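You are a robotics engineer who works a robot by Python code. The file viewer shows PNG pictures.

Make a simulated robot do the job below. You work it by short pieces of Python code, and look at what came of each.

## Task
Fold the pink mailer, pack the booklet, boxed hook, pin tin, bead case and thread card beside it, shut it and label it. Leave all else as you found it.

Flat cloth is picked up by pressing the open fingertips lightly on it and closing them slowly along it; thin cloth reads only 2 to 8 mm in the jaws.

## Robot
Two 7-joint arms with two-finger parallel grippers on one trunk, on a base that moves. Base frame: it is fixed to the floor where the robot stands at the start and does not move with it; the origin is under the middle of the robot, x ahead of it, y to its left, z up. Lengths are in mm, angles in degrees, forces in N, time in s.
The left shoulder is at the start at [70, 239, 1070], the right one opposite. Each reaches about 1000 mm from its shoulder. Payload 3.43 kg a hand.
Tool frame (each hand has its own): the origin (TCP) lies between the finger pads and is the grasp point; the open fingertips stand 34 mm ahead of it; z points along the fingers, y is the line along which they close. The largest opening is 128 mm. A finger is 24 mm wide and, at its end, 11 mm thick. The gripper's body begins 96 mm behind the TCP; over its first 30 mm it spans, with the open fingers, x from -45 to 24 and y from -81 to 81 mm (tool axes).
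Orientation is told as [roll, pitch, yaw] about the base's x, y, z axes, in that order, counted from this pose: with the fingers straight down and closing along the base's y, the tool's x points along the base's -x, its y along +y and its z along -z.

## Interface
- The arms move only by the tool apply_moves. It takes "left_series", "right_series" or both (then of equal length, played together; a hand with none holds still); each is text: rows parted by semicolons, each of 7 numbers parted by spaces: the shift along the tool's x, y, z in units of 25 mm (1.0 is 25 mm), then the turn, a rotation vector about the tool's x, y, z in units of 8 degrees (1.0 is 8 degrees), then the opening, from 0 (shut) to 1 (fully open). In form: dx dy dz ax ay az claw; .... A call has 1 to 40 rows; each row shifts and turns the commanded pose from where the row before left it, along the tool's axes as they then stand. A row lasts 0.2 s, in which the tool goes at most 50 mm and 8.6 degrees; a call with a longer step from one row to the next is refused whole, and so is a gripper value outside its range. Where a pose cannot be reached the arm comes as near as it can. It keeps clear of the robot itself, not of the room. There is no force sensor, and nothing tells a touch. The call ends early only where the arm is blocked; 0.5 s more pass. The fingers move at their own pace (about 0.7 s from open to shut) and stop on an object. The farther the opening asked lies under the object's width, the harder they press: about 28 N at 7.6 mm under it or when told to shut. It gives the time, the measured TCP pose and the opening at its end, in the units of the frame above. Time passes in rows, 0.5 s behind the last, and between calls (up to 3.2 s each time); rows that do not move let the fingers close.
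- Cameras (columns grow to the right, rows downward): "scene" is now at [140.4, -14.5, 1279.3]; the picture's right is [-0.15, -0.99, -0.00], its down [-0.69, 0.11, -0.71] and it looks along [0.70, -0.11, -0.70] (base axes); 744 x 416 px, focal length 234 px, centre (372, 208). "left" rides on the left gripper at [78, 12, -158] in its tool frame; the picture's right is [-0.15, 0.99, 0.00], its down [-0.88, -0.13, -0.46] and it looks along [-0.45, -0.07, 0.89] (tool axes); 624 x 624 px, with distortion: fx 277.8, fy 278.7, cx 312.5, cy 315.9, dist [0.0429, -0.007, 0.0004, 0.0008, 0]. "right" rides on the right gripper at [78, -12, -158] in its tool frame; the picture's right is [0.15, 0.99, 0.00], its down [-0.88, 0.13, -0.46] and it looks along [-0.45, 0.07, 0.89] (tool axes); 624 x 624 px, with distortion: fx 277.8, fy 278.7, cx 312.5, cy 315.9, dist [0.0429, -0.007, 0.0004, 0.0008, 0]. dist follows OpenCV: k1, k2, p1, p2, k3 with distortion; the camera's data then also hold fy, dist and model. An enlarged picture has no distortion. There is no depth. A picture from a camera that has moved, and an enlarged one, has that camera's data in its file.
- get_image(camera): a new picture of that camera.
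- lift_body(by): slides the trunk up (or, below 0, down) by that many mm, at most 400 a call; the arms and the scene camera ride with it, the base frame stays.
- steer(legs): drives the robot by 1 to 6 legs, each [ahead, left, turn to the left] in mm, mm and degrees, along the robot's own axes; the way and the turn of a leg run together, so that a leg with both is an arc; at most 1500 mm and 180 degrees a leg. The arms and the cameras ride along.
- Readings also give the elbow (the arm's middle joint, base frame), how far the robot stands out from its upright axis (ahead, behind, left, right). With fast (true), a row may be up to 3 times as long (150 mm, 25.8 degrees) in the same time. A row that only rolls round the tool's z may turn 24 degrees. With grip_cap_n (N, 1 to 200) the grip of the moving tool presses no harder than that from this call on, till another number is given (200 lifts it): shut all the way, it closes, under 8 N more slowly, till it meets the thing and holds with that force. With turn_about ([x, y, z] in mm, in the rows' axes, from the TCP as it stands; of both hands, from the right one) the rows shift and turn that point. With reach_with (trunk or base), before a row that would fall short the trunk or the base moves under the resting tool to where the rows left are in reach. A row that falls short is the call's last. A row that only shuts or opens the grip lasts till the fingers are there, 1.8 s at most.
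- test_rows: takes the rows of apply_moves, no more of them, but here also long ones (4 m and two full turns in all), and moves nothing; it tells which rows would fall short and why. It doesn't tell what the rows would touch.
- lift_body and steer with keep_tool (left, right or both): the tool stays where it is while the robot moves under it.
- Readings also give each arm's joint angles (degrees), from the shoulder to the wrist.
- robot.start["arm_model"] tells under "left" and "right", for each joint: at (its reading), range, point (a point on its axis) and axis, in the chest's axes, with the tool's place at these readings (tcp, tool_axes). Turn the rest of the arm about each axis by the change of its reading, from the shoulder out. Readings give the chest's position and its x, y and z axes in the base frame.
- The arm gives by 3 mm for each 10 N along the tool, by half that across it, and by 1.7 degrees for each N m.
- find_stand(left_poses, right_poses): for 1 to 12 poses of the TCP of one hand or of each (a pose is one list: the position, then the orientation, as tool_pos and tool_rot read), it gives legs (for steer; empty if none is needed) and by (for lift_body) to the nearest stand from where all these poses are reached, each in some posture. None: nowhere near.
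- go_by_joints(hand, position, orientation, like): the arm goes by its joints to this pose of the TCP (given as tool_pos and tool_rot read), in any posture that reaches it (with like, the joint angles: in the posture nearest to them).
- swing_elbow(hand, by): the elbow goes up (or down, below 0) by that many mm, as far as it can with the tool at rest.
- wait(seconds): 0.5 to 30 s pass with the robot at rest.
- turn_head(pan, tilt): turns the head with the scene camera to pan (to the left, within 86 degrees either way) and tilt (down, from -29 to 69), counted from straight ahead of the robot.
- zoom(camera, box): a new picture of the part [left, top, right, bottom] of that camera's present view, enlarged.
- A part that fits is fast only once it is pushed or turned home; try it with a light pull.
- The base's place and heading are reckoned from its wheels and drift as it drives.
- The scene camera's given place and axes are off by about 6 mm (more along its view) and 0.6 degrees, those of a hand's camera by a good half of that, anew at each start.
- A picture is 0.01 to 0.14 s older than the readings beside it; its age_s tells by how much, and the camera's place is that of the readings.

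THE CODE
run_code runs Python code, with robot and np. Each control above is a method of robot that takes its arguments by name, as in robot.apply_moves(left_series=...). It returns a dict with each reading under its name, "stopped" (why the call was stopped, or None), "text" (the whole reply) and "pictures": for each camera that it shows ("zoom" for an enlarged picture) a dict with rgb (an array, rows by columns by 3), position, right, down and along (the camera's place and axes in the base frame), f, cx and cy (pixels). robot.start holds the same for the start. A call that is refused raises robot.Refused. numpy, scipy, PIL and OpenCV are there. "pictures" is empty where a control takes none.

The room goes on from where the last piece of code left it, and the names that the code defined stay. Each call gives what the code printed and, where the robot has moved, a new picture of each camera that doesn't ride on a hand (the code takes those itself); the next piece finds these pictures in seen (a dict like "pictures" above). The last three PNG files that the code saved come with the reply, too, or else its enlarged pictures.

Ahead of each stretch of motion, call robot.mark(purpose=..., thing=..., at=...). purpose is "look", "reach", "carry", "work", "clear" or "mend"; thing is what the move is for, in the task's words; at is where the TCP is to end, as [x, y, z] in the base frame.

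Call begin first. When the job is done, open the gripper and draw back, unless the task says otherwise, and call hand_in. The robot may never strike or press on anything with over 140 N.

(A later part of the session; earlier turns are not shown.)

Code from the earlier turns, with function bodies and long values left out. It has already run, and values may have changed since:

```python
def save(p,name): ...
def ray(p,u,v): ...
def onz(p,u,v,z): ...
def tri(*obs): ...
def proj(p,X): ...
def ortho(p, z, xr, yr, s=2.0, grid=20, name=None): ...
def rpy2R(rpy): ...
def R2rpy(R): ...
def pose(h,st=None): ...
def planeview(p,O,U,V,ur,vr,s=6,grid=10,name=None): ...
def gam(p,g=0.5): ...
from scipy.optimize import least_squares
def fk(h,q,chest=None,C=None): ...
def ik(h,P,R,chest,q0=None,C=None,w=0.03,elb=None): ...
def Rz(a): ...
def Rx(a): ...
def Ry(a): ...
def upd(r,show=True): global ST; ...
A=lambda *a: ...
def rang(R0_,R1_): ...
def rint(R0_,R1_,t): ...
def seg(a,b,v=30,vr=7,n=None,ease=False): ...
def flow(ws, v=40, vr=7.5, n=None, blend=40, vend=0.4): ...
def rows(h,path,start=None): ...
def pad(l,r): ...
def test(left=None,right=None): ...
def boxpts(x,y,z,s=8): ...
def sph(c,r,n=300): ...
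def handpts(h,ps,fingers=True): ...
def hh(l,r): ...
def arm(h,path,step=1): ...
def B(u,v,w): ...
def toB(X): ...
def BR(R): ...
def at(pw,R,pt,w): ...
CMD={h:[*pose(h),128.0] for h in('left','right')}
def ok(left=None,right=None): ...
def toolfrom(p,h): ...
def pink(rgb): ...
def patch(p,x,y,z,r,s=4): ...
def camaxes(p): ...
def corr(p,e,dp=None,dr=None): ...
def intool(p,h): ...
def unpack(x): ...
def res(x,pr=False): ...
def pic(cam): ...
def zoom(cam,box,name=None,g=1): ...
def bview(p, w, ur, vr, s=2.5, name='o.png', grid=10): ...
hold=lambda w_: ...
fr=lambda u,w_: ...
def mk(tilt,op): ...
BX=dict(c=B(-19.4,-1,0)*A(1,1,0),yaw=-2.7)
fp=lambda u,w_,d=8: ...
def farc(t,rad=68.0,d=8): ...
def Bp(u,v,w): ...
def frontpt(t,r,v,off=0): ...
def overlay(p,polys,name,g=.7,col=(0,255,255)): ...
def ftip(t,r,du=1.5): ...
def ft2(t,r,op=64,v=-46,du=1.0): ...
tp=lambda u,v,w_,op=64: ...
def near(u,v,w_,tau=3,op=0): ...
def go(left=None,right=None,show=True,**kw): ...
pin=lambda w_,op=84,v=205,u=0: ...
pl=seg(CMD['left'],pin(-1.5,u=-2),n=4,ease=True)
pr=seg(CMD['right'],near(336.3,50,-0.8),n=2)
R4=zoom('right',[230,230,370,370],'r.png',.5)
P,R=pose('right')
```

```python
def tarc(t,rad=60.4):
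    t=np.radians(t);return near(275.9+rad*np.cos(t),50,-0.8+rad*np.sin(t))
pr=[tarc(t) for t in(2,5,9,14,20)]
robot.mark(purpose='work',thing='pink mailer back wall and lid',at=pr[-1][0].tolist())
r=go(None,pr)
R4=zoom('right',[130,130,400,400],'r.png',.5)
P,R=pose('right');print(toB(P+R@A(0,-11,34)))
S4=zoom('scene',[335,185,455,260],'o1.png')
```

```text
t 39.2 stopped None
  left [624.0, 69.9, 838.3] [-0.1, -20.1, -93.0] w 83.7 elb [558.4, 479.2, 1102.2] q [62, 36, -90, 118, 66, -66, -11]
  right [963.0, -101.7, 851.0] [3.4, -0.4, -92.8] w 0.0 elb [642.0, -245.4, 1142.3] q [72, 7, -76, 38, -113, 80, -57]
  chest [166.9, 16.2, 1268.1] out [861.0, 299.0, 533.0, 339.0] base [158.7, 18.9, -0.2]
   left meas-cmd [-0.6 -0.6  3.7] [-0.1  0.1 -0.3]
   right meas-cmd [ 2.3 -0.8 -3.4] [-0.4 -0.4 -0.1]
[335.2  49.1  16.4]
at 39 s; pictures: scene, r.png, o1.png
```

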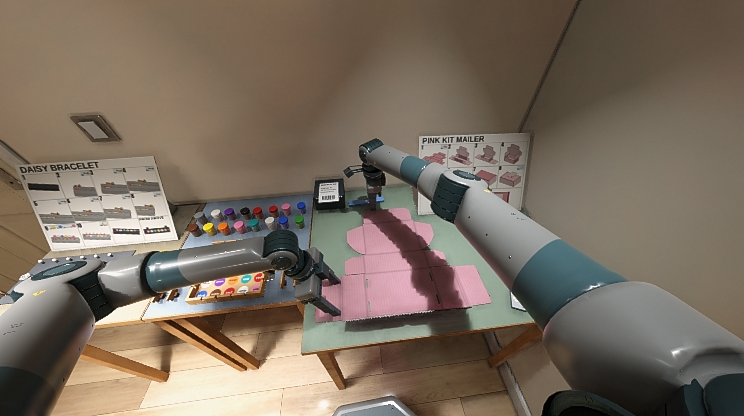

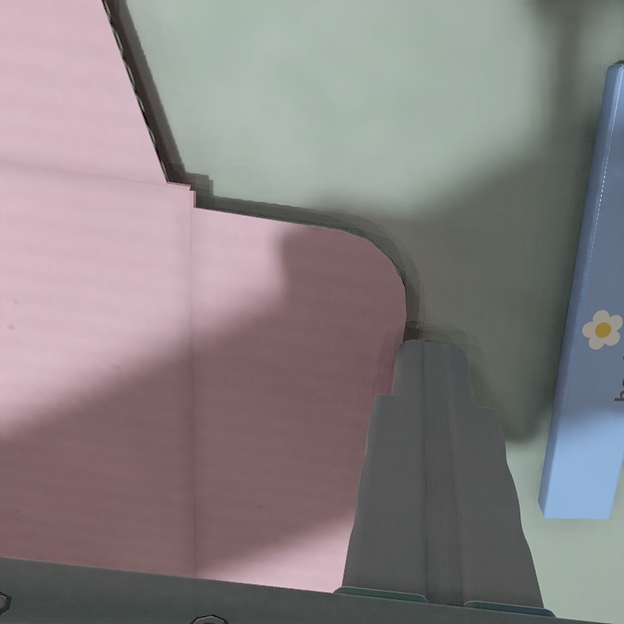

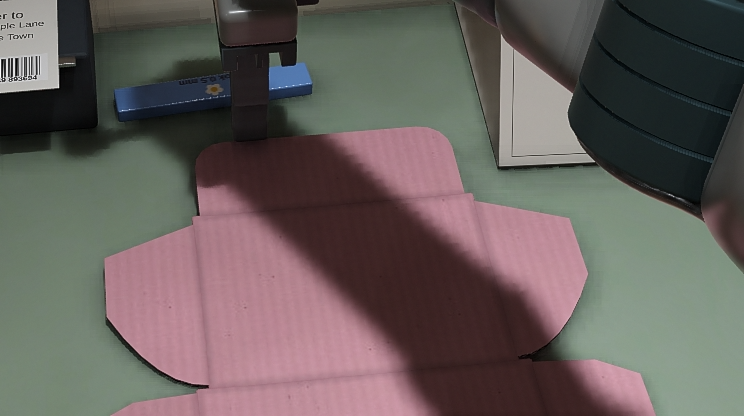

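```python
PAN={'base':(None,None,[(-68.7,-108),(-68.7,108),(68.7,108),(68.7,-108)]),
 'front':('base',('u',-68.7,1),[(-68.7,-105),(-139.3,-105),(-139.3,-10.5),(-129,-3),(-129,3),(-139.3,10.5),(-139.3,105),(-68.7,105)]),
 'back':('base',('u',68.7,-1),[(68.7,-105),(138.5,-105),(138.5,105),(68.7,105)]),
 'lid':('back',('u',138.5,-1),[(138.5,-96.5),(272,-96.5),(272,96.5),(138.5,96.5)]),
 'tuck':('lid',('u',271.5,-1),[(271.5,-92),(314,-92),(323,-90),(330,-85.5),(334.5,-78),(336,-70),(336,70),(334.5,78),(330,85.5),(323,90),(314,92),(271.5,92)])}
for s_,n_ in((1,'L'),(-1,'R')):
    m=lambda P:[(u,v*s_) for u,v in P]
    PAN['ef'+n_]=('front',('v',105*s_,s_),m([(-71.7,105),(-71.7,165),(-76,169),(-121.5,169),(-134.3,144),(-137,105)]))
    PAN['eb'+n_]=('back',('v',105*s_,s_),m([(71.7,105),(71.7,165),(76,169),(121.5,169),(134.3,144),(137,105)]))
    PAN['d'+n_]=('lid',('v',96.5*s_,s_),m([(141.5,96.5),(143,108),(149,121),(158,132),(170,141),(184,151),(198,158.5),(243,158.5),(264.5,96.5)]))
    PAN['o'+n_]=('base',('v',108*s_,s_),m([(-70,108),(-70,179),(70,179),(70,108)]))
    PAN['s'+n_]=('o'+n_,('v',179*s_,s_),m([(-66,179),(-66,185),(66,185),(66,179)]))
    PAN['i'+n_]=('s'+n_,('v',185*s_,s_),m([(-66,185),(-63,253.5),(-49,253.5),(-47,256.5),(-25,256.5),(-23,253.5),(23,253.5),(25,256.5),(47,256.5),(49,253.5),(63,253.5),(66,185)]))
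ANG={k:0. for k in PAN};ANG.update(du=0.,dv=0.,dyaw=0.,front=71.)
def ptf(n,a):
    par,hg,_=PAN[n]
    if par is None: return Rz(a['dyaw']),A(a['du'],a['dv'],1.5)
    Rp,tp_=ptf(par,a);k,c_,sg=hg
    Rj=Ry(sg*a[n]) if k=='u' else Rx(sg*a[n]);p0=A(c_,0,0) if k=='u' else A(0,c_,0)
    return Rp@Rj,Rp@(p0-Rj@p0)+tp_
def ppt(n,u,v,off=0,a=None):
    R_,t_=ptf(n,a or ANG);return B(*(R_@A(u,v,off)+t_))
def polys(a=None,off=1.5,names=None):
    return [[ppt(n,u,v,off,a) for u,v in PAN[n][2]+PAN[n][2][:1]] for n in(names or PAN)]
def fit(obs,free,prior=0.02):
    x0=A([ANG[k] for k in free])
    def f_(x):
        a=dict(ANG);a.update(zip(free,x))
        return np.concatenate([(proj(p,X:=ppt(n,u,v,off,a))[0]-A(uv))*np.linalg.norm(X-p['position'])/p['f'] for p,n,u,v,off,uv in obs]+[prior*(x-x0)])
    s=least_squares(f_,x0,loss='soft_l1',f_scale=1.5);ANG.update(zip(free,s.x))
    print({k:round(ANG[k],1) for k in free},'res',np.linalg.norm(s.fun[:-len(free)].reshape(-1,2),axis=1))
S5=zoom('scene',[310,235,500,330],'o2.png')
fit([(S4,'lid',272,96.5,1.5,(193,217)),(S4,'lid',272,-96.5,1.5,(472,193)),(S4,'dL',243,158.5,1.5,(104,258)),(S4,'dR',243,-158.5,1.5,(570,218)),(S4,'dL',141.5,96.5,1.5,(209,385)),(S4,'ebR',134.3,-144,1.5,(596,359)),
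     (R4,'lid',272,96.5,1.5,(190,185)),(R4,'dL',264.5,96.5,1.5,(168,182)),(R4,'tuck',336,70,1.5,(406,290)),(R4,'tuck',271.5,92,1.5,(194,207))],['du','dv','dyaw','back','lid','tuck'])
overlay(S4,polys(),'o1.png');overlay(S5,polys(),'o2.png');overlay(R4,polys(),'r.png')
```

```text
{'du': np.float64(0.4), 'dv': np.float64(-1.3), 'dyaw': np.float64(-0.5), 'back': np.float64(-1.5), 'lid': np.float64(6.0), 'tuck': np.float64(-17.2)} res [0.5 1.  0.5 0.9 0.8 2.1 1.3 0.8 2.2 0.9]
at 39 s; pictures: o1.png, o2.png, r.png
```

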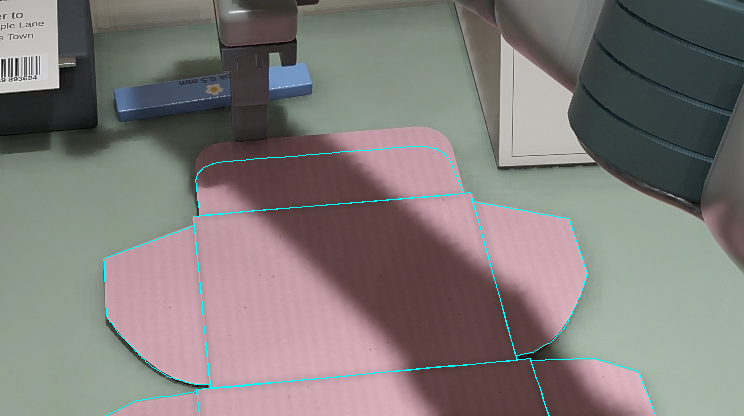

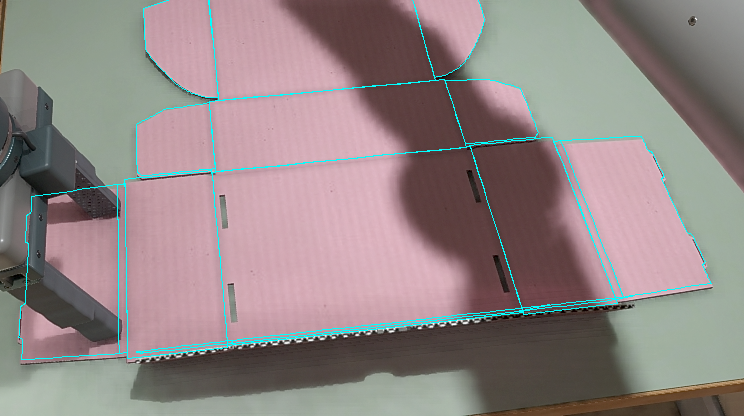

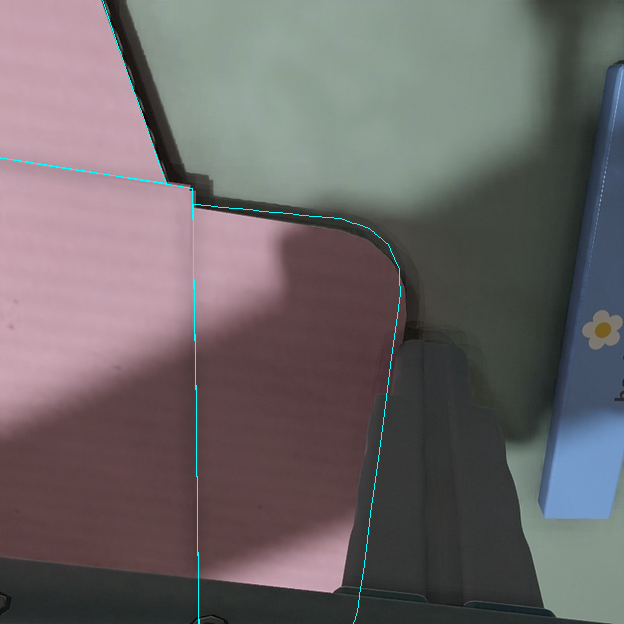

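```python
fit([(S4,'lid',272,96.5,1.5,(193,217)),(S4,'lid',272,-96.5,1.5,(472,193)),(S4,'dL',243,158.5,1.5,(104,258)),(S4,'dR',243,-158.5,1.5,(570,218)),(S4,'dL',141.5,96.5,1.5,(209,385)),(S4,'ebR',134.3,-144,1.5,(596,359)),
     (R4,'lid',272,96.5,1.5,(190,185)),(R4,'dL',264.5,96.5,1.5,(168,182)),(S4,'tuck',336,70,1.5,(219,142)),(S4,'tuck',336,-70,1.5,(424,126)),(R4,'tuck',271.5,92,1.5,(194,207))],['du','dv','dyaw','back','lid','tuck'])
from scipy.optimize import minimize
Ls=A(69.8,133,64.5)/1000;ms=A(0.023,0.037,0.012)*0.55
def chain(th):
    ph=np.cumsum(th);P=np.concatenate([[[0,0]],np.cumsum(Ls[:,None]*np.stack([np.cos(ph),np.sin(ph)],1),0)]);return P
def solve(k,al,dist,th0):
    d=A(-np.cos(al),np.sin(al));kk=k*A(1,.92,.88)
    En=lambda th:(0.5*(kk*th**2).sum()+9.81*(ms*(chain(th)[1:,1]+chain(th)[:-1,1])/2).sum())*100
    s=minimize(En,th0,bounds=[(0,3)]*3,constraints={'type':'eq','fun':lambda th:((chain(th)[-1]-A(Ls.sum(),0))@d-dist)*100},method='SLSQP');return s.x
for k in(0.03,0.1):
  for al in(0,20):
    th=A(.02,.1,.1);print('k',k,'alpha',al)
    for dist in(5,15,30,50,80,110,140,180):
        th=solve(k,np.radians(al),dist/1000,th+0.02);P=chain(th)*1000+A(68.7,1.5);print('   ',np.degrees(th).round(),P[-1].round(),P[-2].round())
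```

```text
{'du': np.float64(0.0), 'dv': np.float64(-1.1), 'dyaw': np.float64(-0.6), 'back': np.float64(-1.1), 'lid': np.float64(5.4), 'tuck': np.float64(0.8)} res [0.7 0.7 0.4 0.9 0.8 1.9 1.4 1.1 3.2 5.8 1.3]
k 0.03 alpha 0
    [ 0.  0. 23.] [331.  26.] [272.   2.]
    [ 0.  0. 40.] [321.  43.] [272.   2.]
    [ 0. 17. 34.] [306.  91.] [266.  40.]
    [ 0. 29. 32.] [286. 122.] [255.  66.]
    [ 0. 42. 32.] [256. 152.] [238.  90.]
    [ 4. 49. 30.] [226. 177.] [218. 113.]
    [11. 53. 27.] [196. 198.] [197. 133.]
    [19. 57. 24.] [156. 216.] [167. 153.]
k 0.03 alpha 20
    [ 0.  0. 10.] [335.  13.] [272.   2.]
    [ 0.  2. 21.] [331.  31.] [271.   6.]
    [ 0.  9. 23.] [324.  57.] [270.  23.]
    [ 0. 18. 24.] [313.  85.] [265.  42.]
    [ 0. 28. 26.] [293. 117.] [255.  65.]
    [ 0. 38. 26.] [270. 143.] [243.  84.]
    [ 6. 41. 25.] [248. 168.] [228. 107.]
    [13. 46. 23.] [215. 194.] [206. 130.]
k 0.1 alpha 0
    [ 0.  8. 11.] [331.  42.] [270.  20.]
    [ 2. 15. 13.] [321.  77.] [265.  44.]
    [ 8. 19. 13.] [306. 112.] [256.  71.]
    [13. 23. 13.] [286. 145.] [244.  95.]
    [19. 28. 14.] [256. 178.] [225. 122.]
    [24. 33. 15.] [226. 202.] [205. 141.]
    [29. 36. 15.] [196. 220.] [185. 156.]
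    [35. 41. 15.] [156. 235.] [158. 171.]
k 0.1 alpha 20
    [0. 2. 5.] [335.  14.] [271.   6.]
    [0. 8. 7.] [333.  36.] [270.  19.]
    [ 3. 12.  8.] [327.  63.] [267.  38.]
    [ 7. 15. 10.] [316.  93.] [261.  60.]
    [12. 20. 11.] [298. 130.] [250.  86.]
    [17. 24. 12.] [276. 159.] [237. 108.]
    [21. 27. 12.] [253. 183.] [222. 127.]
    [27. 32. 13.] [220. 208.] [200. 147.]
at 39 s; pictures: none, as the robot has not moved
```

```python
pr=[near(u,50,w_) for u,w_ in((331,28),(328.5,40),(325,54),(320,70),(313.5,88),(305.5,106),(297,121),(292,129))]
robot.mark(purpose='work',thing='pink mailer back wall and lid',at=pr[-1][0].tolist())
r=go(None,pr)
R4=zoom('right',[60,60,460,460],'r.png',.6)
P,R=pose('right');print(toB(P+R@A(0,-11,34)))
S4=zoom('scene',[310,160,490,290],'o1.png');L4=pic('left');save(gam(L4,.7),'l.png')
```

```text
t 41.3 stopped None
  left [623.7, 70.0, 838.3] [0.0, -20.1, -92.9] w 83.5 elb [553.5, 479.1, 1100.0] q [62, 36, -90, 118, 66, -66, -11]
  right [923.2, -100.1, 964.1] [3.4, -0.3, -92.9] w 0.0 elb [642.1, -309.4, 1184.1] q [77, 16, -74, 63, -110, 93, -43]
  chest [166.3, 16.3, 1268.6] out [821.0, 299.0, 533.0, 410.0] base [158.7, 19.0, -0.2]
   left meas-cmd [-0.9 -0.5  3.7] [-0.1  0.  -0.2]
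   right meas-cmd [ 3.1 -1.1  0.6] [-0.3 -0.4 -0.2]
[295.4  48.9 129.5]
at 41 s; pictures: scene, r.png, o1.png, l.png
```

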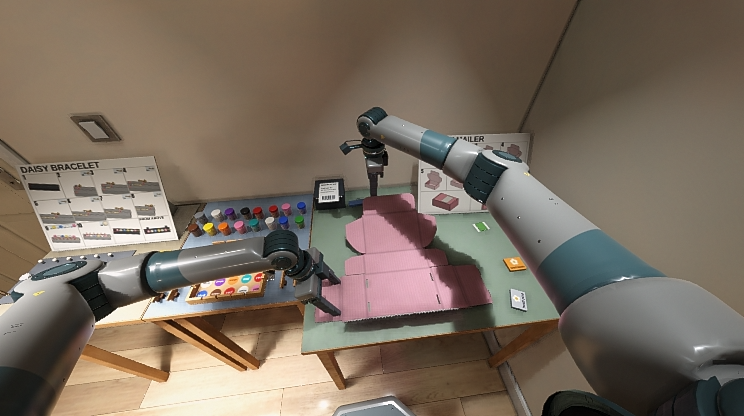

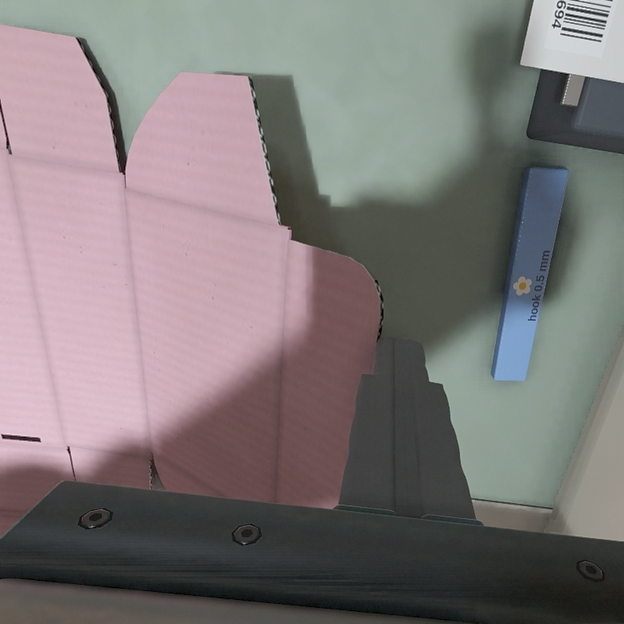

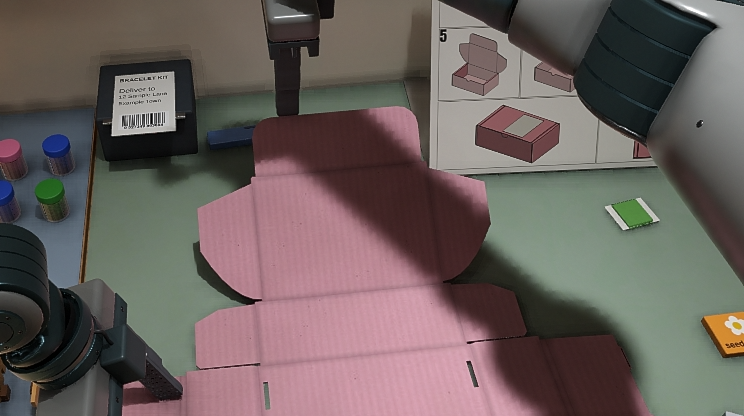

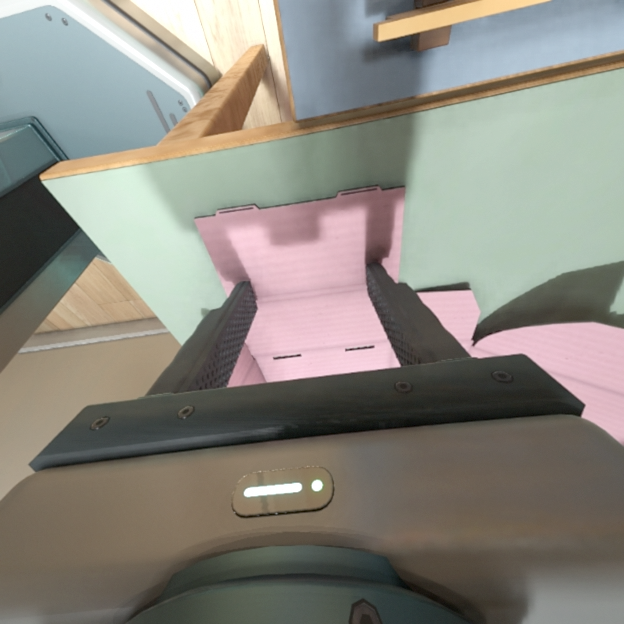

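```python
ANG.update(back=5,lid=28,tuck=15)
fit([(S4,'lid',272,96.5,1.5,(251,178)),(S4,'dL',243,158.5,1.5,(198,208)),(S4,'dR',243,-158.5,1.5,(485,182)),(S4,'dL',141.5,96.5,1.5,(261,298)),(S4,'ebR',134.3,-144,1.5,(492,284)),(S4,'ebL',121.5,169,1.5,(195,322)),
     (S4,'iR',63,-253.5,1.5,(616,335)),(S4,'base',68.7,105,1.5,(262,364)),(S4,'tuck',336,-70,1.5,(400,107)),
     (R4,'lid',272,96.5,1.5,(289,228)),(R4,'dL',243,158.5,1.5,(247,75)),(R4,'dL',198,158.5,1.5,(180,73)),(R4,'ebL',121.5,169,1.5,(76,38)),(R4,'tuck',271.5,92,1.5,(290,240))],['du','dv','dyaw','back','lid','tuck'])
overlay(S4,polys(),'o1.png');overlay(R4,polys(),'r.png')
print(toB(ppt('tuck',336,50,-1.5)),toB(ppt('tuck',336,50,1.5)))
Rz4=zoom('right',[275,240,345,310],'o2.png',.6)
```

```text
{'du': np.float64(-2.2), 'dv': np.float64(-2.0), 'dyaw': np.float64(-0.5), 'back': np.float64(8.3), 'lid': np.float64(24.7), 'tuck': np.float64(20.1)} res [2.2 0.3 2.2 2.3 6.3 0.3 7.7 1.  0.8 2.  1.6 0.5 0.7 1.1]
[287.5  45.7 134.6] [285.1  45.7 136.4]
at 41 s; pictures: o1.png, r.png, o2.png
```

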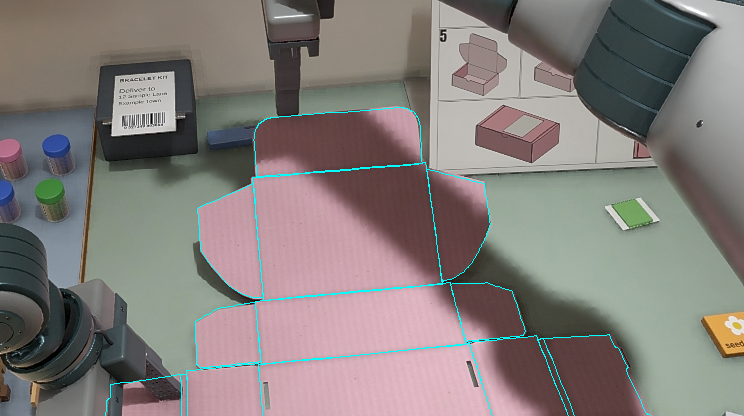

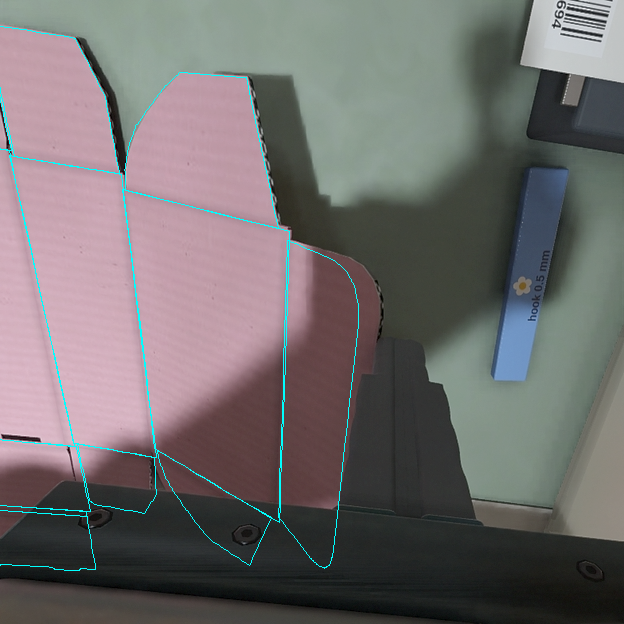

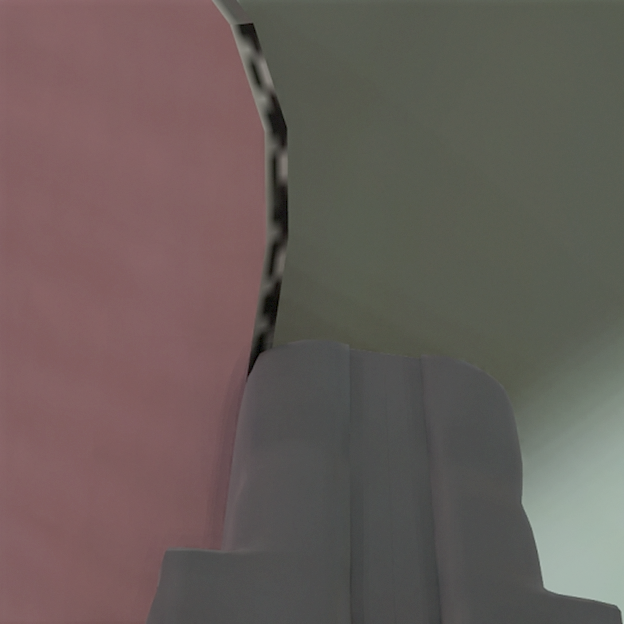

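```python
S5=zoom('scene',[335,290,415,335],'o1.png',.7);S6=zoom('scene',[420,280,500,325],'o2.png',.7)
L5=zoom('left',[200,310,330,440],'l.png',.7)
```

```text
at 41 s; pictures: o1.png, o2.png, l.png
```

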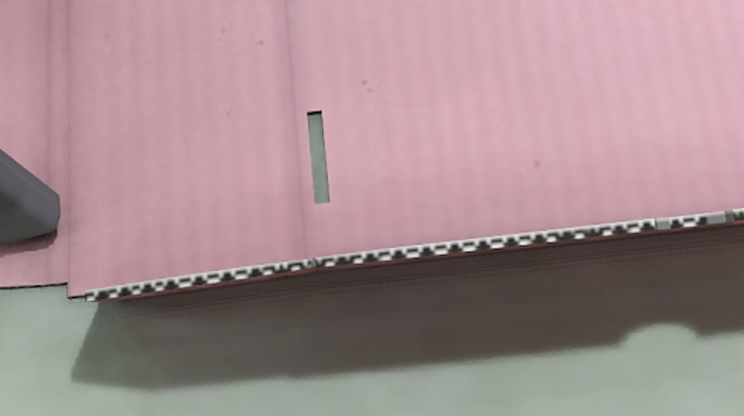

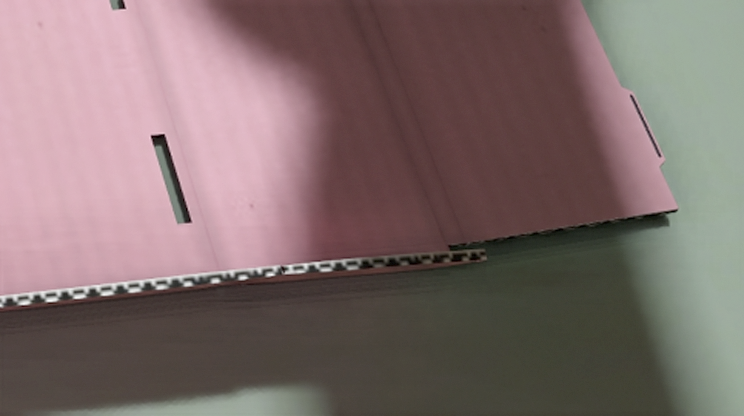

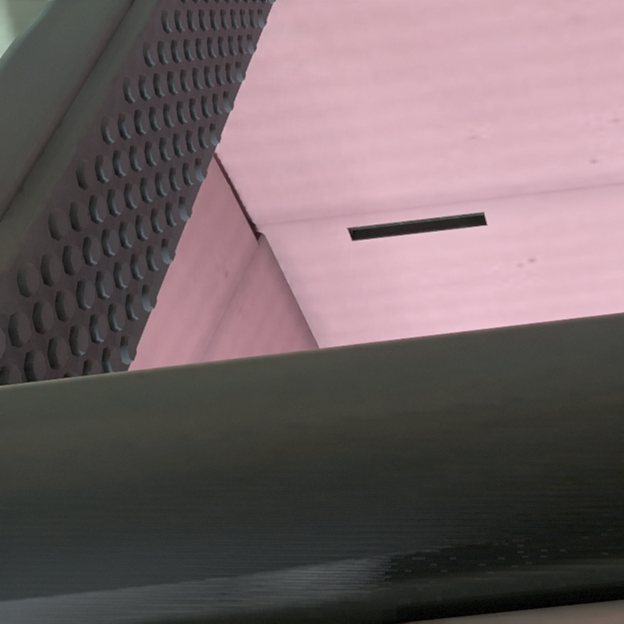

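```python
fit([(S5,'base',-22,103.5,1.5,(307,112)),(S5,'base',-50.3,99,1.5,(329,202)),(S6,'base',-22,-99,1.5,(151,135)),(S6,'base',-50.3,-103.5,1.5,(191,222)),
 (S5,'front',-139.3,105,0,(315,263)),(S6,'front',-139.3,-105,0,(283,270)),(S5,'front',-139.3,10.5,0,(657,224)),(S5,'oL',-70,179,1.5,(67,296)),(S6,'iR',-63,-253.5,1.5,(677,210)),(S6,'oR',-70,-179,1.5,(449,246))],['du','dv','dyaw','front','oR'])
overlay(S5,polys(),'o1.png');overlay(S6,polys(),'o2.png')
```

```text
{'du': np.float64(-3.5), 'dv': np.float64(-0.3), 'dyaw': np.float64(-0.7), 'front': np.float64(71.0), 'oR': np.float64(3.1)} res [0.2 0.6 2.  1.5 1.5 0.6 1.4 0.7 2.5 3.9]
at 41 s; pictures: o1.png, o2.png
```

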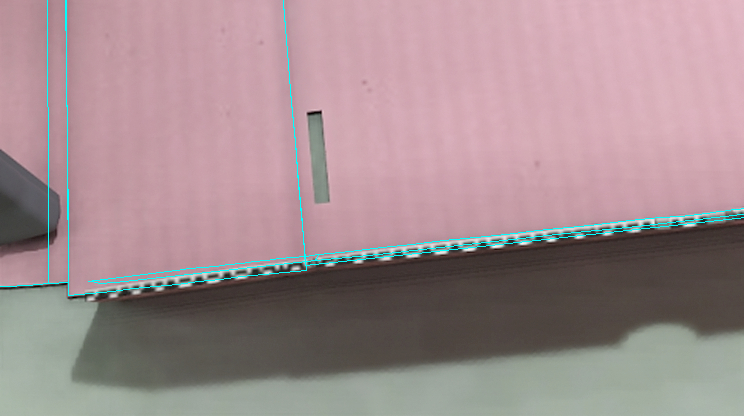

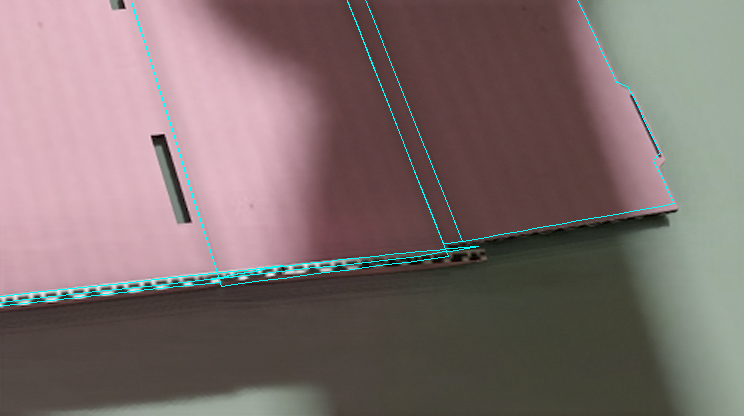

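```python
BX=dict(c=B(-3.0,-0.5,0)*A(1,1,0),yaw=BX['yaw']-0.6);ANG.update(du=0,dv=0,dyaw=0,back=0,lid=0,tuck=0,oR=0)
def lead(side,u,vv,w_,tau=3,op=0,pt=None):
    # side=-1 right, +1 left; vv is the distance out from the centre line; leading edge = back of the inner finger
    R=BR(Rx(side*tau));return at(B(u,side*vv,w_),R,pt if pt is not None else (0,-side*(op/2+11),34),op)
r0=CMD['right']
def sh(p,du,dw): return [p[0]+Rz(-2.7)@A(du,0,dw),p[1],p[2]]
down=[sh(r0,u-292,w_-129) for u,w_ in((298,119),(308,100),(318,75),(326,50),(331,30),(335,22))]
mid=at(B(215,0,55),BR(Rz(-50)),(0,0,34),0)
pr=down+flow([down[-1],sh(down[-1],-6,26),mid,lead(-1,99,174,40),lead(-1,99,174,9)],blend=25)
print(len(pr),hh(None,pr));arm('right',pr,5)
robot.mark(purpose='reach',thing='pink mailer right back ear',at=pr[-1][0].tolist())
if ok(None,pr):
    r=go(None,pr)
    R4=zoom('right',[110,60,510,460],'r.png',.7)
    bview(gam(R4,.7),3,(0,170),(-230,-60),6,'o1.png',10)
    P,R=pose('right');print(toB(P+R@A(0,11,34)))
```

```text
22 [209. 210. 211. 212. 214. 217. 215. 211. 189. 170. 159. 157. 156. 166. 189. 218. 227. 241. 261. 286. 295. 294.]
   0 [926. -99. 954.] [76, 15, -74, 59, -110, 91, -45] 0.0 [ 644. -302. 1178.]
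   5 [ 963. -101.  857.] [72, 5, -76, 34, -112, 80, -59] 0.0 [ 643. -230. 1147.]
   10 [ 878. -129.  887.] [71, 22, -78, 70, -109, 87, -65] 0.0 [ 620. -354. 1143.]
   15 [ 779. -217.  883.] [69, 39, -82, 95, -107, 87, -91] 0.0 [ 563. -469. 1150.]
   20 [ 702. -324.  858.] [67, 55, -86, 107, -109, 82, -123] 0.0 [ 481. -556. 1166.]
   21 [ 702. -324.  844.] [66, 55, -87, 106, -110, 81, -123] 0.0 [ 481. -554. 1159.]
test: every row is in reach
t 46.9 stopped None
  left [624.3, 70.4, 838.3] [-0.1, -19.9, -92.7] w 83.7 elb [557.7, 479.1, 1100.8] q [62, 36, -90, 118, 66, -66, -10]
  right [704.6, -322.1, 841.2] [-3.1, 0.3, -3.5] w 0.0 elb [480.4, -551.3, 1152.2] q [64, 54, -85, 106, -111, 82, -123]
  chest [166.2, 16.3, 1270.3] out [599.0, 299.0, 532.0, 644.0] base [158.7, 19.0, -0.2]
   left meas-cmd [-0.3 -0.1  3.7] [ 0.1  0.1 -0. ]
   right meas-cmd [ 2.5  1.6 -2.3] [-0.1  0.3 -0.2]
[ 101.2 -172.3    6.7]
at 47 s; pictures: scene, r.png, o1.png
```

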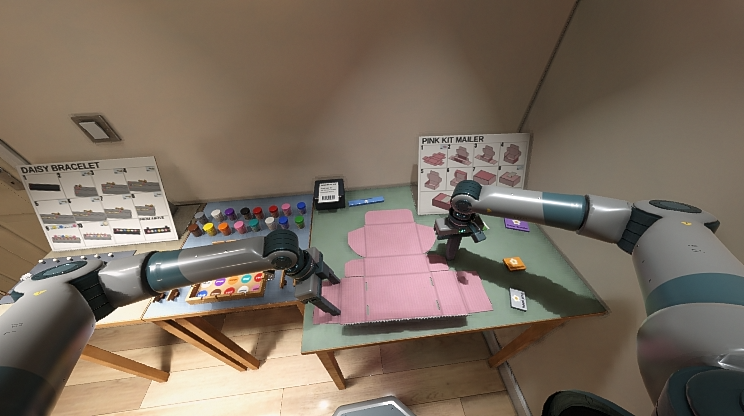

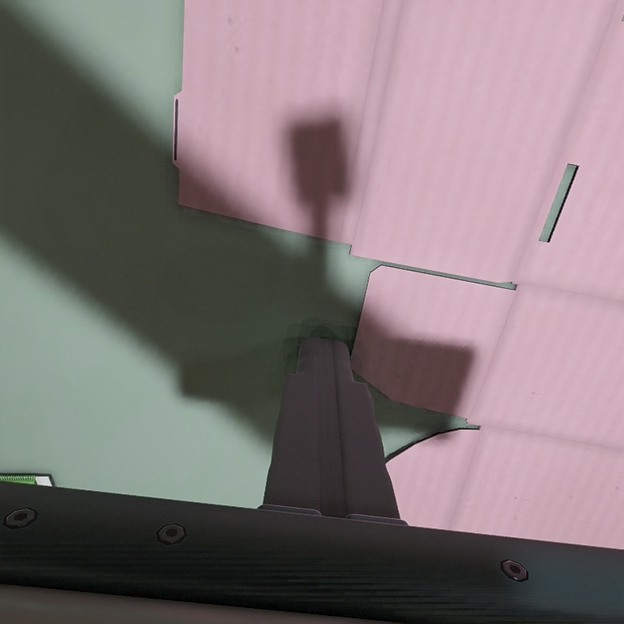

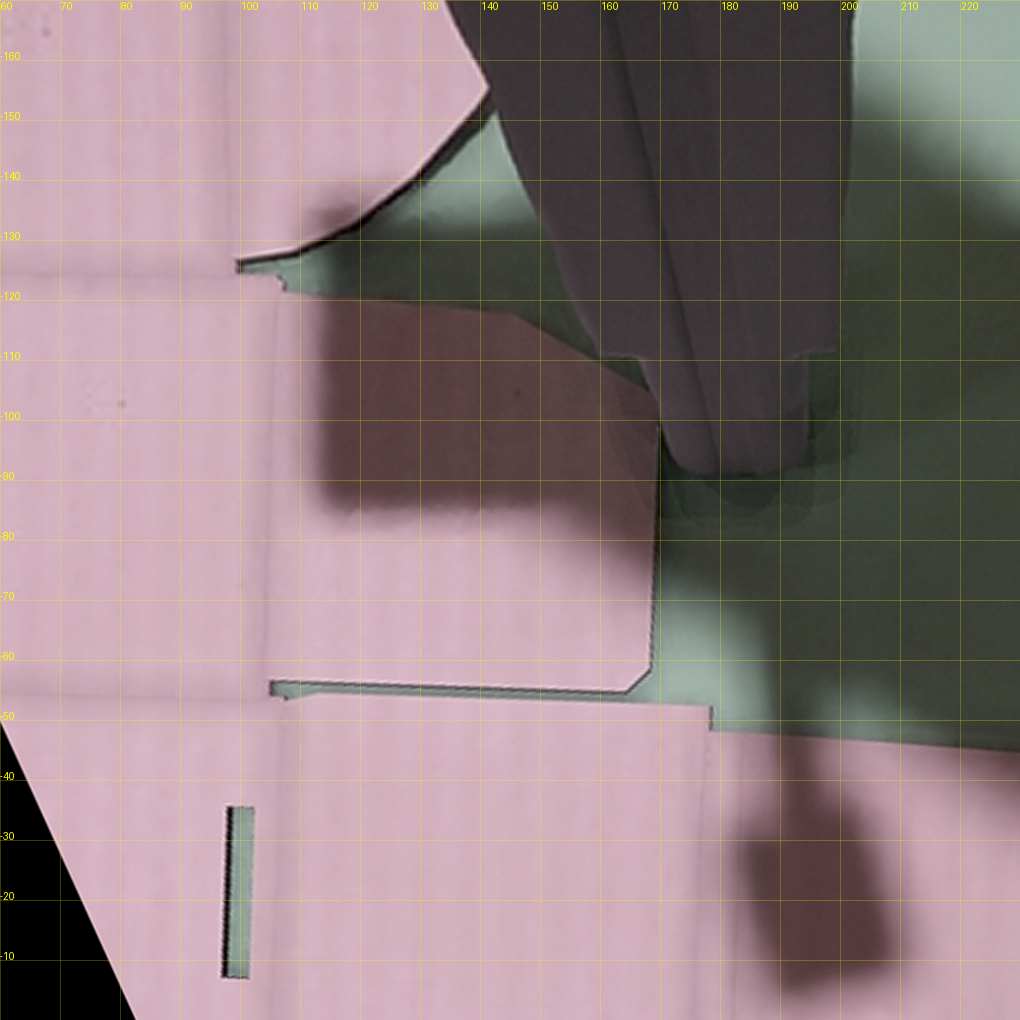

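```python
S5=zoom('scene',[305,200,505,335]);L5=pic('left')
fit([(R4,'base',50.3,-99,1.5,(551,241)),(R4,'base',22,-99,1.5,(578,165)),(R4,'base',22,-103.5,1.5,(568,164)),(R4,'base',50.3,-103.5,1.5,(539,240)),(R4,'oR',70,-179,1.5,(350,254)),(R4,'iR',63,-253.5,1.5,(179,203)),(R4,'ebR',71.7,-165,1.5,(381,266)),(R4,'dR',141.5,-96.5,1.5,(480,428))],['du','dv','dyaw'])
overlay(S5,polys(),'o1.png');overlay(R4,polys(),'r.png');overlay(L5,polys(),'l.png')
```

```text
{'du': np.float64(-11.3), 'dv': np.float64(3.2), 'dyaw': np.float64(-2.0)} res [0.8 0.8 0.3 0.2 0.1 0.6 0.8 1. ]
at 47 s; pictures: o1.png, r.png, l.png
```

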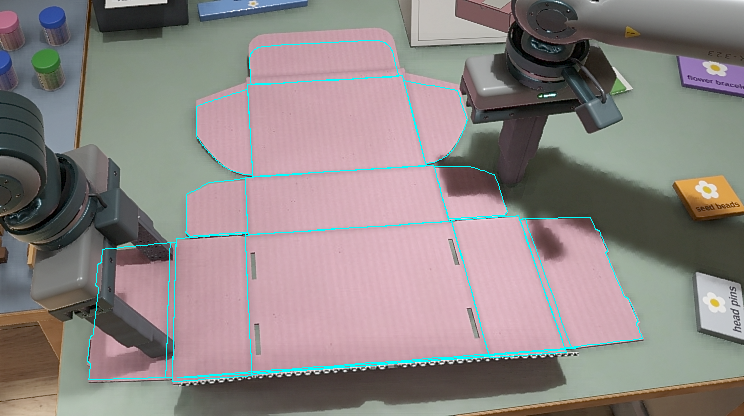

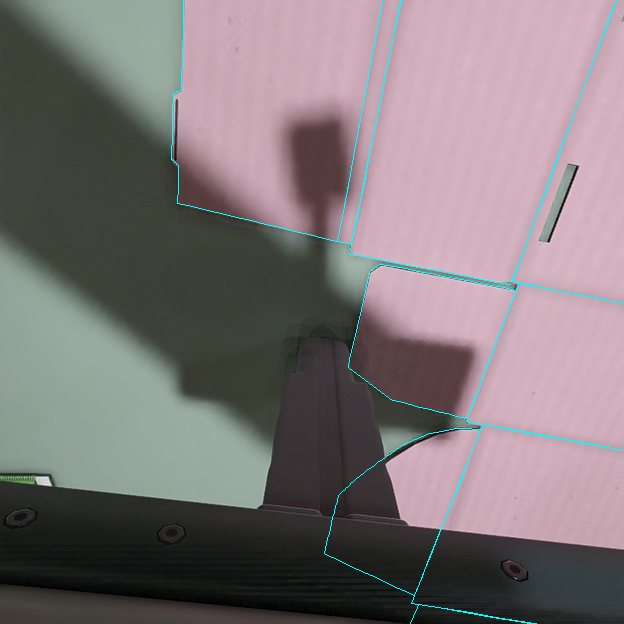

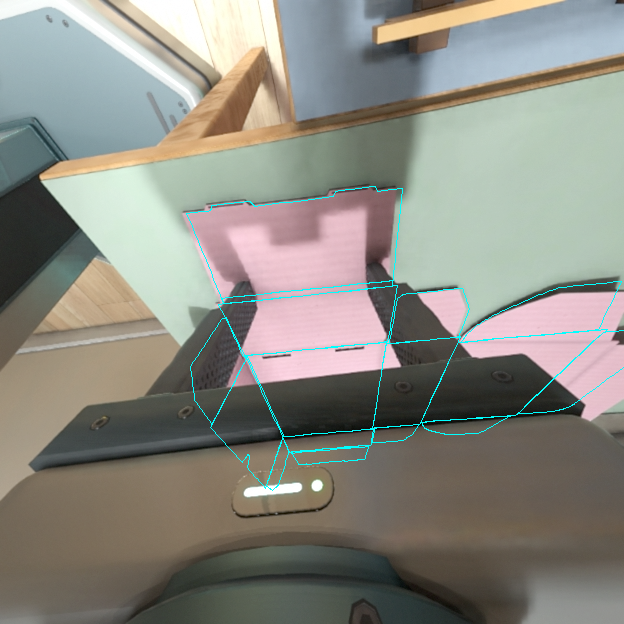

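```python
def rebase():
    global BX
    BX=dict(c=B(ANG['du'],ANG['dv'],0)*A(1,1,0),yaw=BX['yaw']+ANG['dyaw']);ANG.update(du=0,dv=0,dyaw=0);print(BX)
rebase();ANG.update(lid=5,tuck=5)
CMD['right'][0]=CMD['right'][0]+A(2.3,0.8,-1.8)
pr=flow([CMD['right'],lead(-1,99,172.5,5),lead(-1,99,172,-0.8)],n=4,blend=4)+seg(lead(-1,99,172,-0.8),lead(-1,99,165.8,-0.8),n=3)
robot.mark(purpose='work',thing='pink mailer right back ear',at=pr[-1][0].tolist())
r=go(None,pr)
R4=zoom('right',[260,230,400,370],'r.png',.5)
bview(gam(R4,.6),3,(60,130),(-200,-120),10,'o1.png',10)
P,R=pose('right');print(toB(P+R@A(0,11,34)))
```

```text
{'c': array([ 602.7, -131.3,    0. ]), 'yaw': np.float64(-5.330276983452054)}
t 48.5 stopped None
  left [624.4, 70.2, 838.3] [-0.1, -19.9, -92.7] w 83.7 elb [557.7, 479.1, 1100.8] q [62, 36, -90, 118, 66, -67, -10]
  right [684.0, -316.6, 834.4] [-3.3, 0.1, -5.3] w 0.0 elb [476.7, -559.0, 1146.5] q [63, 55, -85, 110, -112, 82, -118]
  chest [166.1, 15.9, 1270.2] out [579.0, 299.0, 532.0, 648.0] base [158.7, 19.0, -0.2]
   left meas-cmd [-0.2 -0.3  3.7] [ 0.1  0.1 -0. ]
   right meas-cmd [-1.1 -1.9  0.7] [-0.3  0.1  0. ]
[  98.1 -168.    -0.2]
at 49 s; pictures: scene, r.png, o1.png
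```

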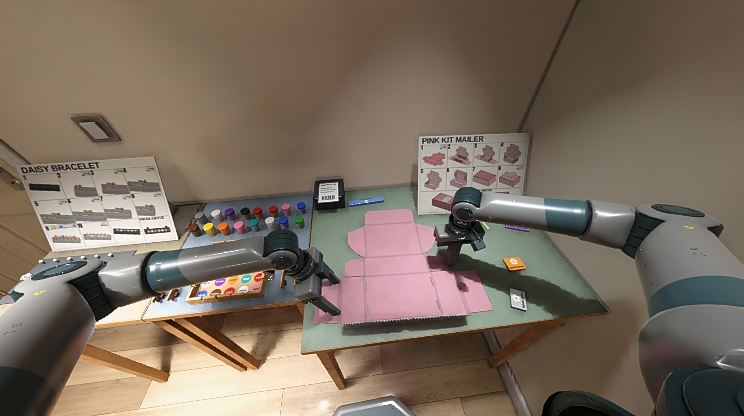

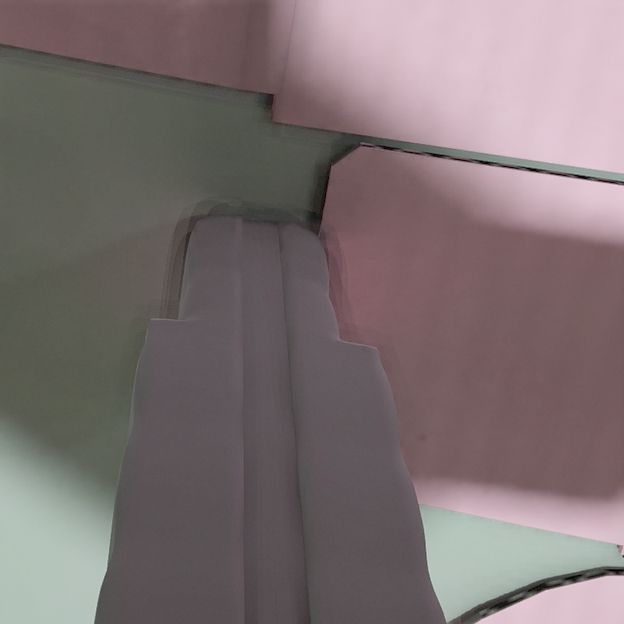

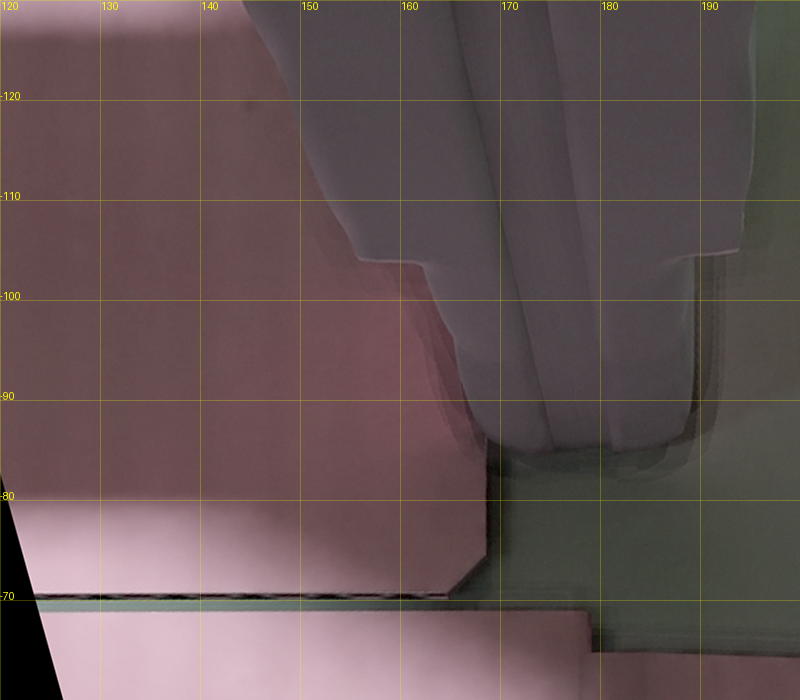

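```python
def earc(side,t,rad=60.8,u=99,h=105):
    t=np.radians(t);return lead(side,u,h+rad*np.cos(t),1.5+rad*np.sin(t))
pr=[earc(-1,t) for t in(0,4,10,18,28,39,51,63,75)]
robot.mark(purpose='work',thing='pink mailer right back ear',at=pr[-1][0].tolist())
r=go(None,pr)
R4=zoom('right',[230,170,450,390],'r.png',.5)
P,R=pose('right');print(toB(P+R@A(0,11,34)))
S4=zoom('scene',[385,215,485,285],'o1.png',.7)
```

```text
t 50.9 stopped None
  left [624.6, 71.7, 839.0] [-0.1, -20.0, -92.6] w 83.7 elb [557.7, 479.1, 1100.8] q [62, 36, -90, 118, 66, -66, -10]
  right [689.5, -269.6, 893.8] [-3.2, 0.1, -5.3] w 0.0 elb [502.2, -536.9, 1163.2] q [68, 51, -83, 114, -108, 89, -112]
  chest [166.3, 16.3, 1270.2] out [582.0, 299.0, 532.0, 628.0] base [158.7, 19.0, -0.2]
   left meas-cmd [0.  1.2 4.4] [0.  0.1 0.1]
   right meas-cmd [ 0.3  0.2 -1. ] [-0.2  0.1  0. ]
[  99.2 -120.6   59.2]
at 51 s; pictures: scene, r.png, o1.png
```

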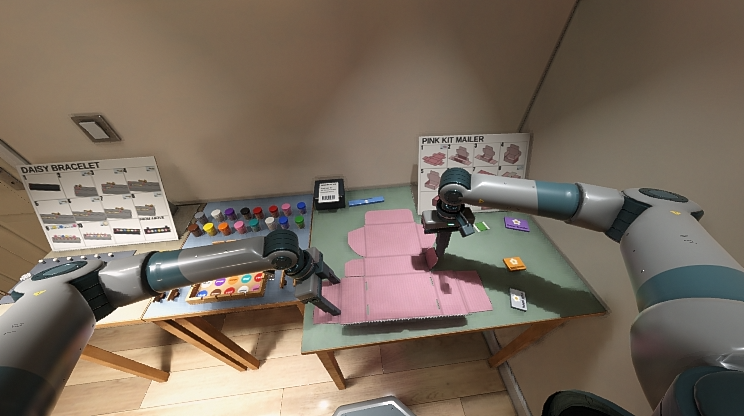

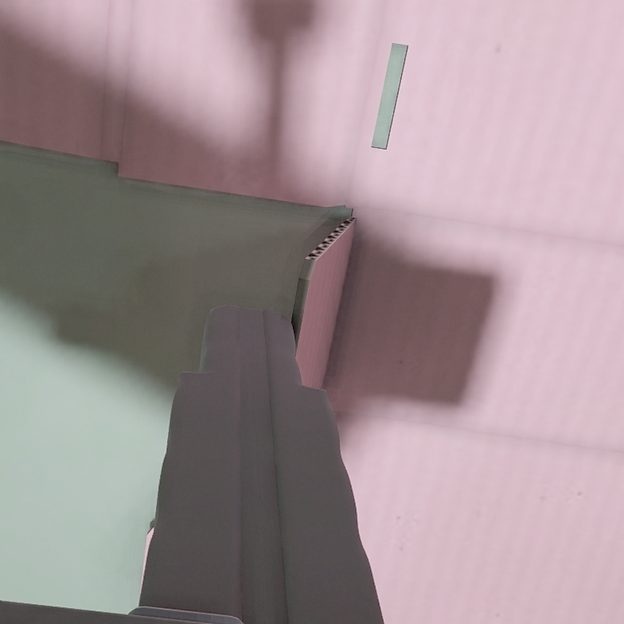

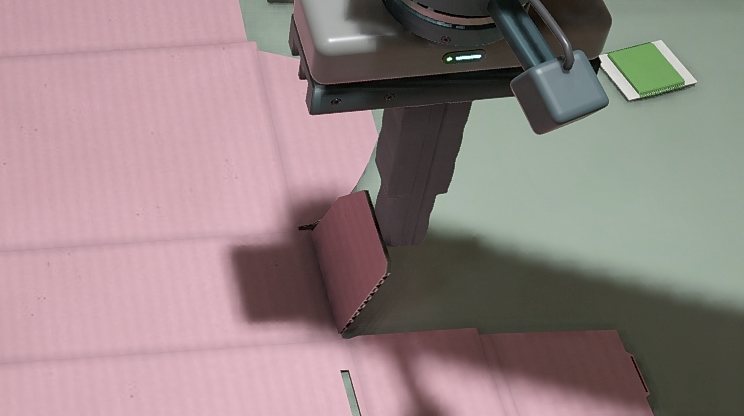

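```python
def eface(side,t,r=53,u=99,h=105,wmin=5.3):
    t=np.radians(t);return lead(side,u,h+r*np.cos(t)+1.5*np.sin(t),max(wmin,1.5+r*np.sin(t)-1.5*np.cos(t)))
pr=[eface(-1,t,r_) for t,r_ in((86,57),(102,55),(120,54),(138,53),(155,53),(168,53),(176,53),(180,53),(180,53))]
pr+=flow([pr[-1],lead(-1,99,56,40),lead(-1,95,70,82)],n=4)
robot.mark(purpose='work',thing='pink mailer right back ear',at=pr[7][0].tolist())
print(hh(None,pr))
r=go(None,pr)
R4=zoom('right',[130,100,450,420],'r.png',.6)
S4=zoom('scene',[385,215,485,285],'o1.png',.7)
```

```text
[235. 219. 202. 188. 178. 173. 171. 171. 171. 173. 180. 195. 201.]
t 54.0 stopped None
  left [624.6, 71.7, 839.0] [-0.1, -20.0, -92.6] w 83.7 elb [557.7, 479.1, 1100.8] q [62, 36, -90, 118, 66, -66, -10]
  right [688.7, -219.3, 917.6] [-3.1, 0.0, -5.4] w 0.0 elb [536.0, -505.6, 1162.2] q [70, 46, -82, 115, -106, 93, -106]
  chest [166.4, 16.6, 1270.2] out [580.0, 299.0, 532.0, 597.0] base [158.7, 19.0, -0.2]
   left meas-cmd [0.  1.2 4.4] [0.  0.1 0.1]
   right meas-cmd [-1.3 -0.4  1.1] [-0.1  0.  -0.1]
at 54 s; pictures: scene, r.png, o1.png
```

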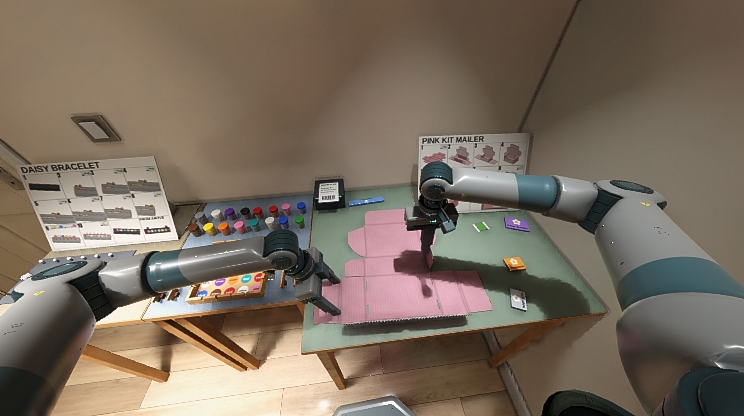

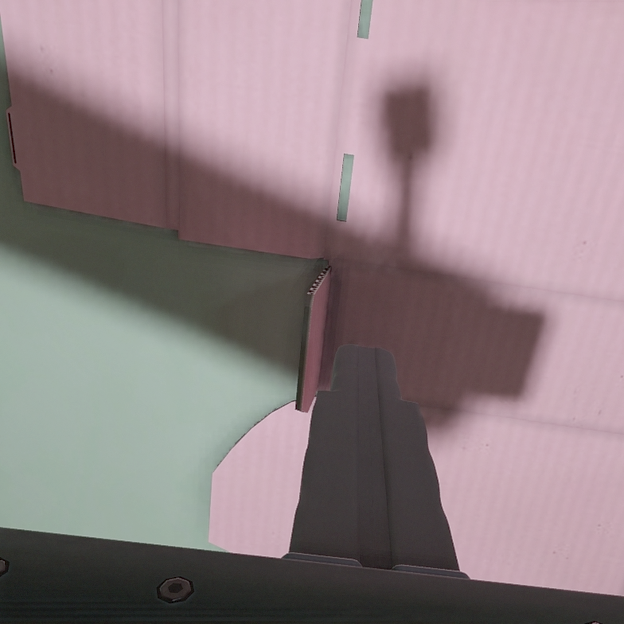

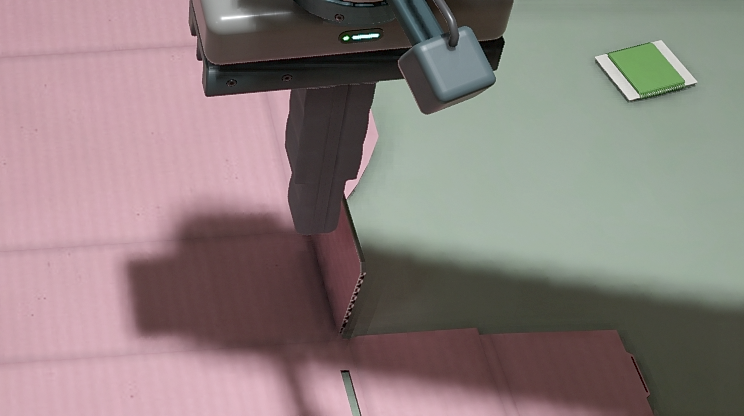

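```python
ANG['ebR']=88
fit([(R4,'base',22,-99,1.5,(353,154)),(R4,'base',50.3,-103.5,1.5,(337,220)),(R4,'oR',70,-179,1.5,(179,239)),(R4,'iR',63,-253.5,1.5,(23,202)),(R4,'ebR',121.5,-169,0,(301,410)),(R4,'ebR',76,-169,0,(307,306)),(S4,'ebR',76,-169,0,(363,262)),(S4,'base',22,-99,1.5,(341,371)),(S4,'oR',70,-179,1.5,(476,328))],['du','dv','dyaw','ebR'])
overlay(R4,polys(),'r.png')
```

```text
{'du': np.float64(-1.0), 'dv': np.float64(1.2), 'dyaw': np.float64(0.1), 'ebR': np.float64(88.6)} res [ 1.1  0.4  0.5  0.9  1.8  0.4  1.6 28.7  0.9]
at 54 s; pictures: r.png
```

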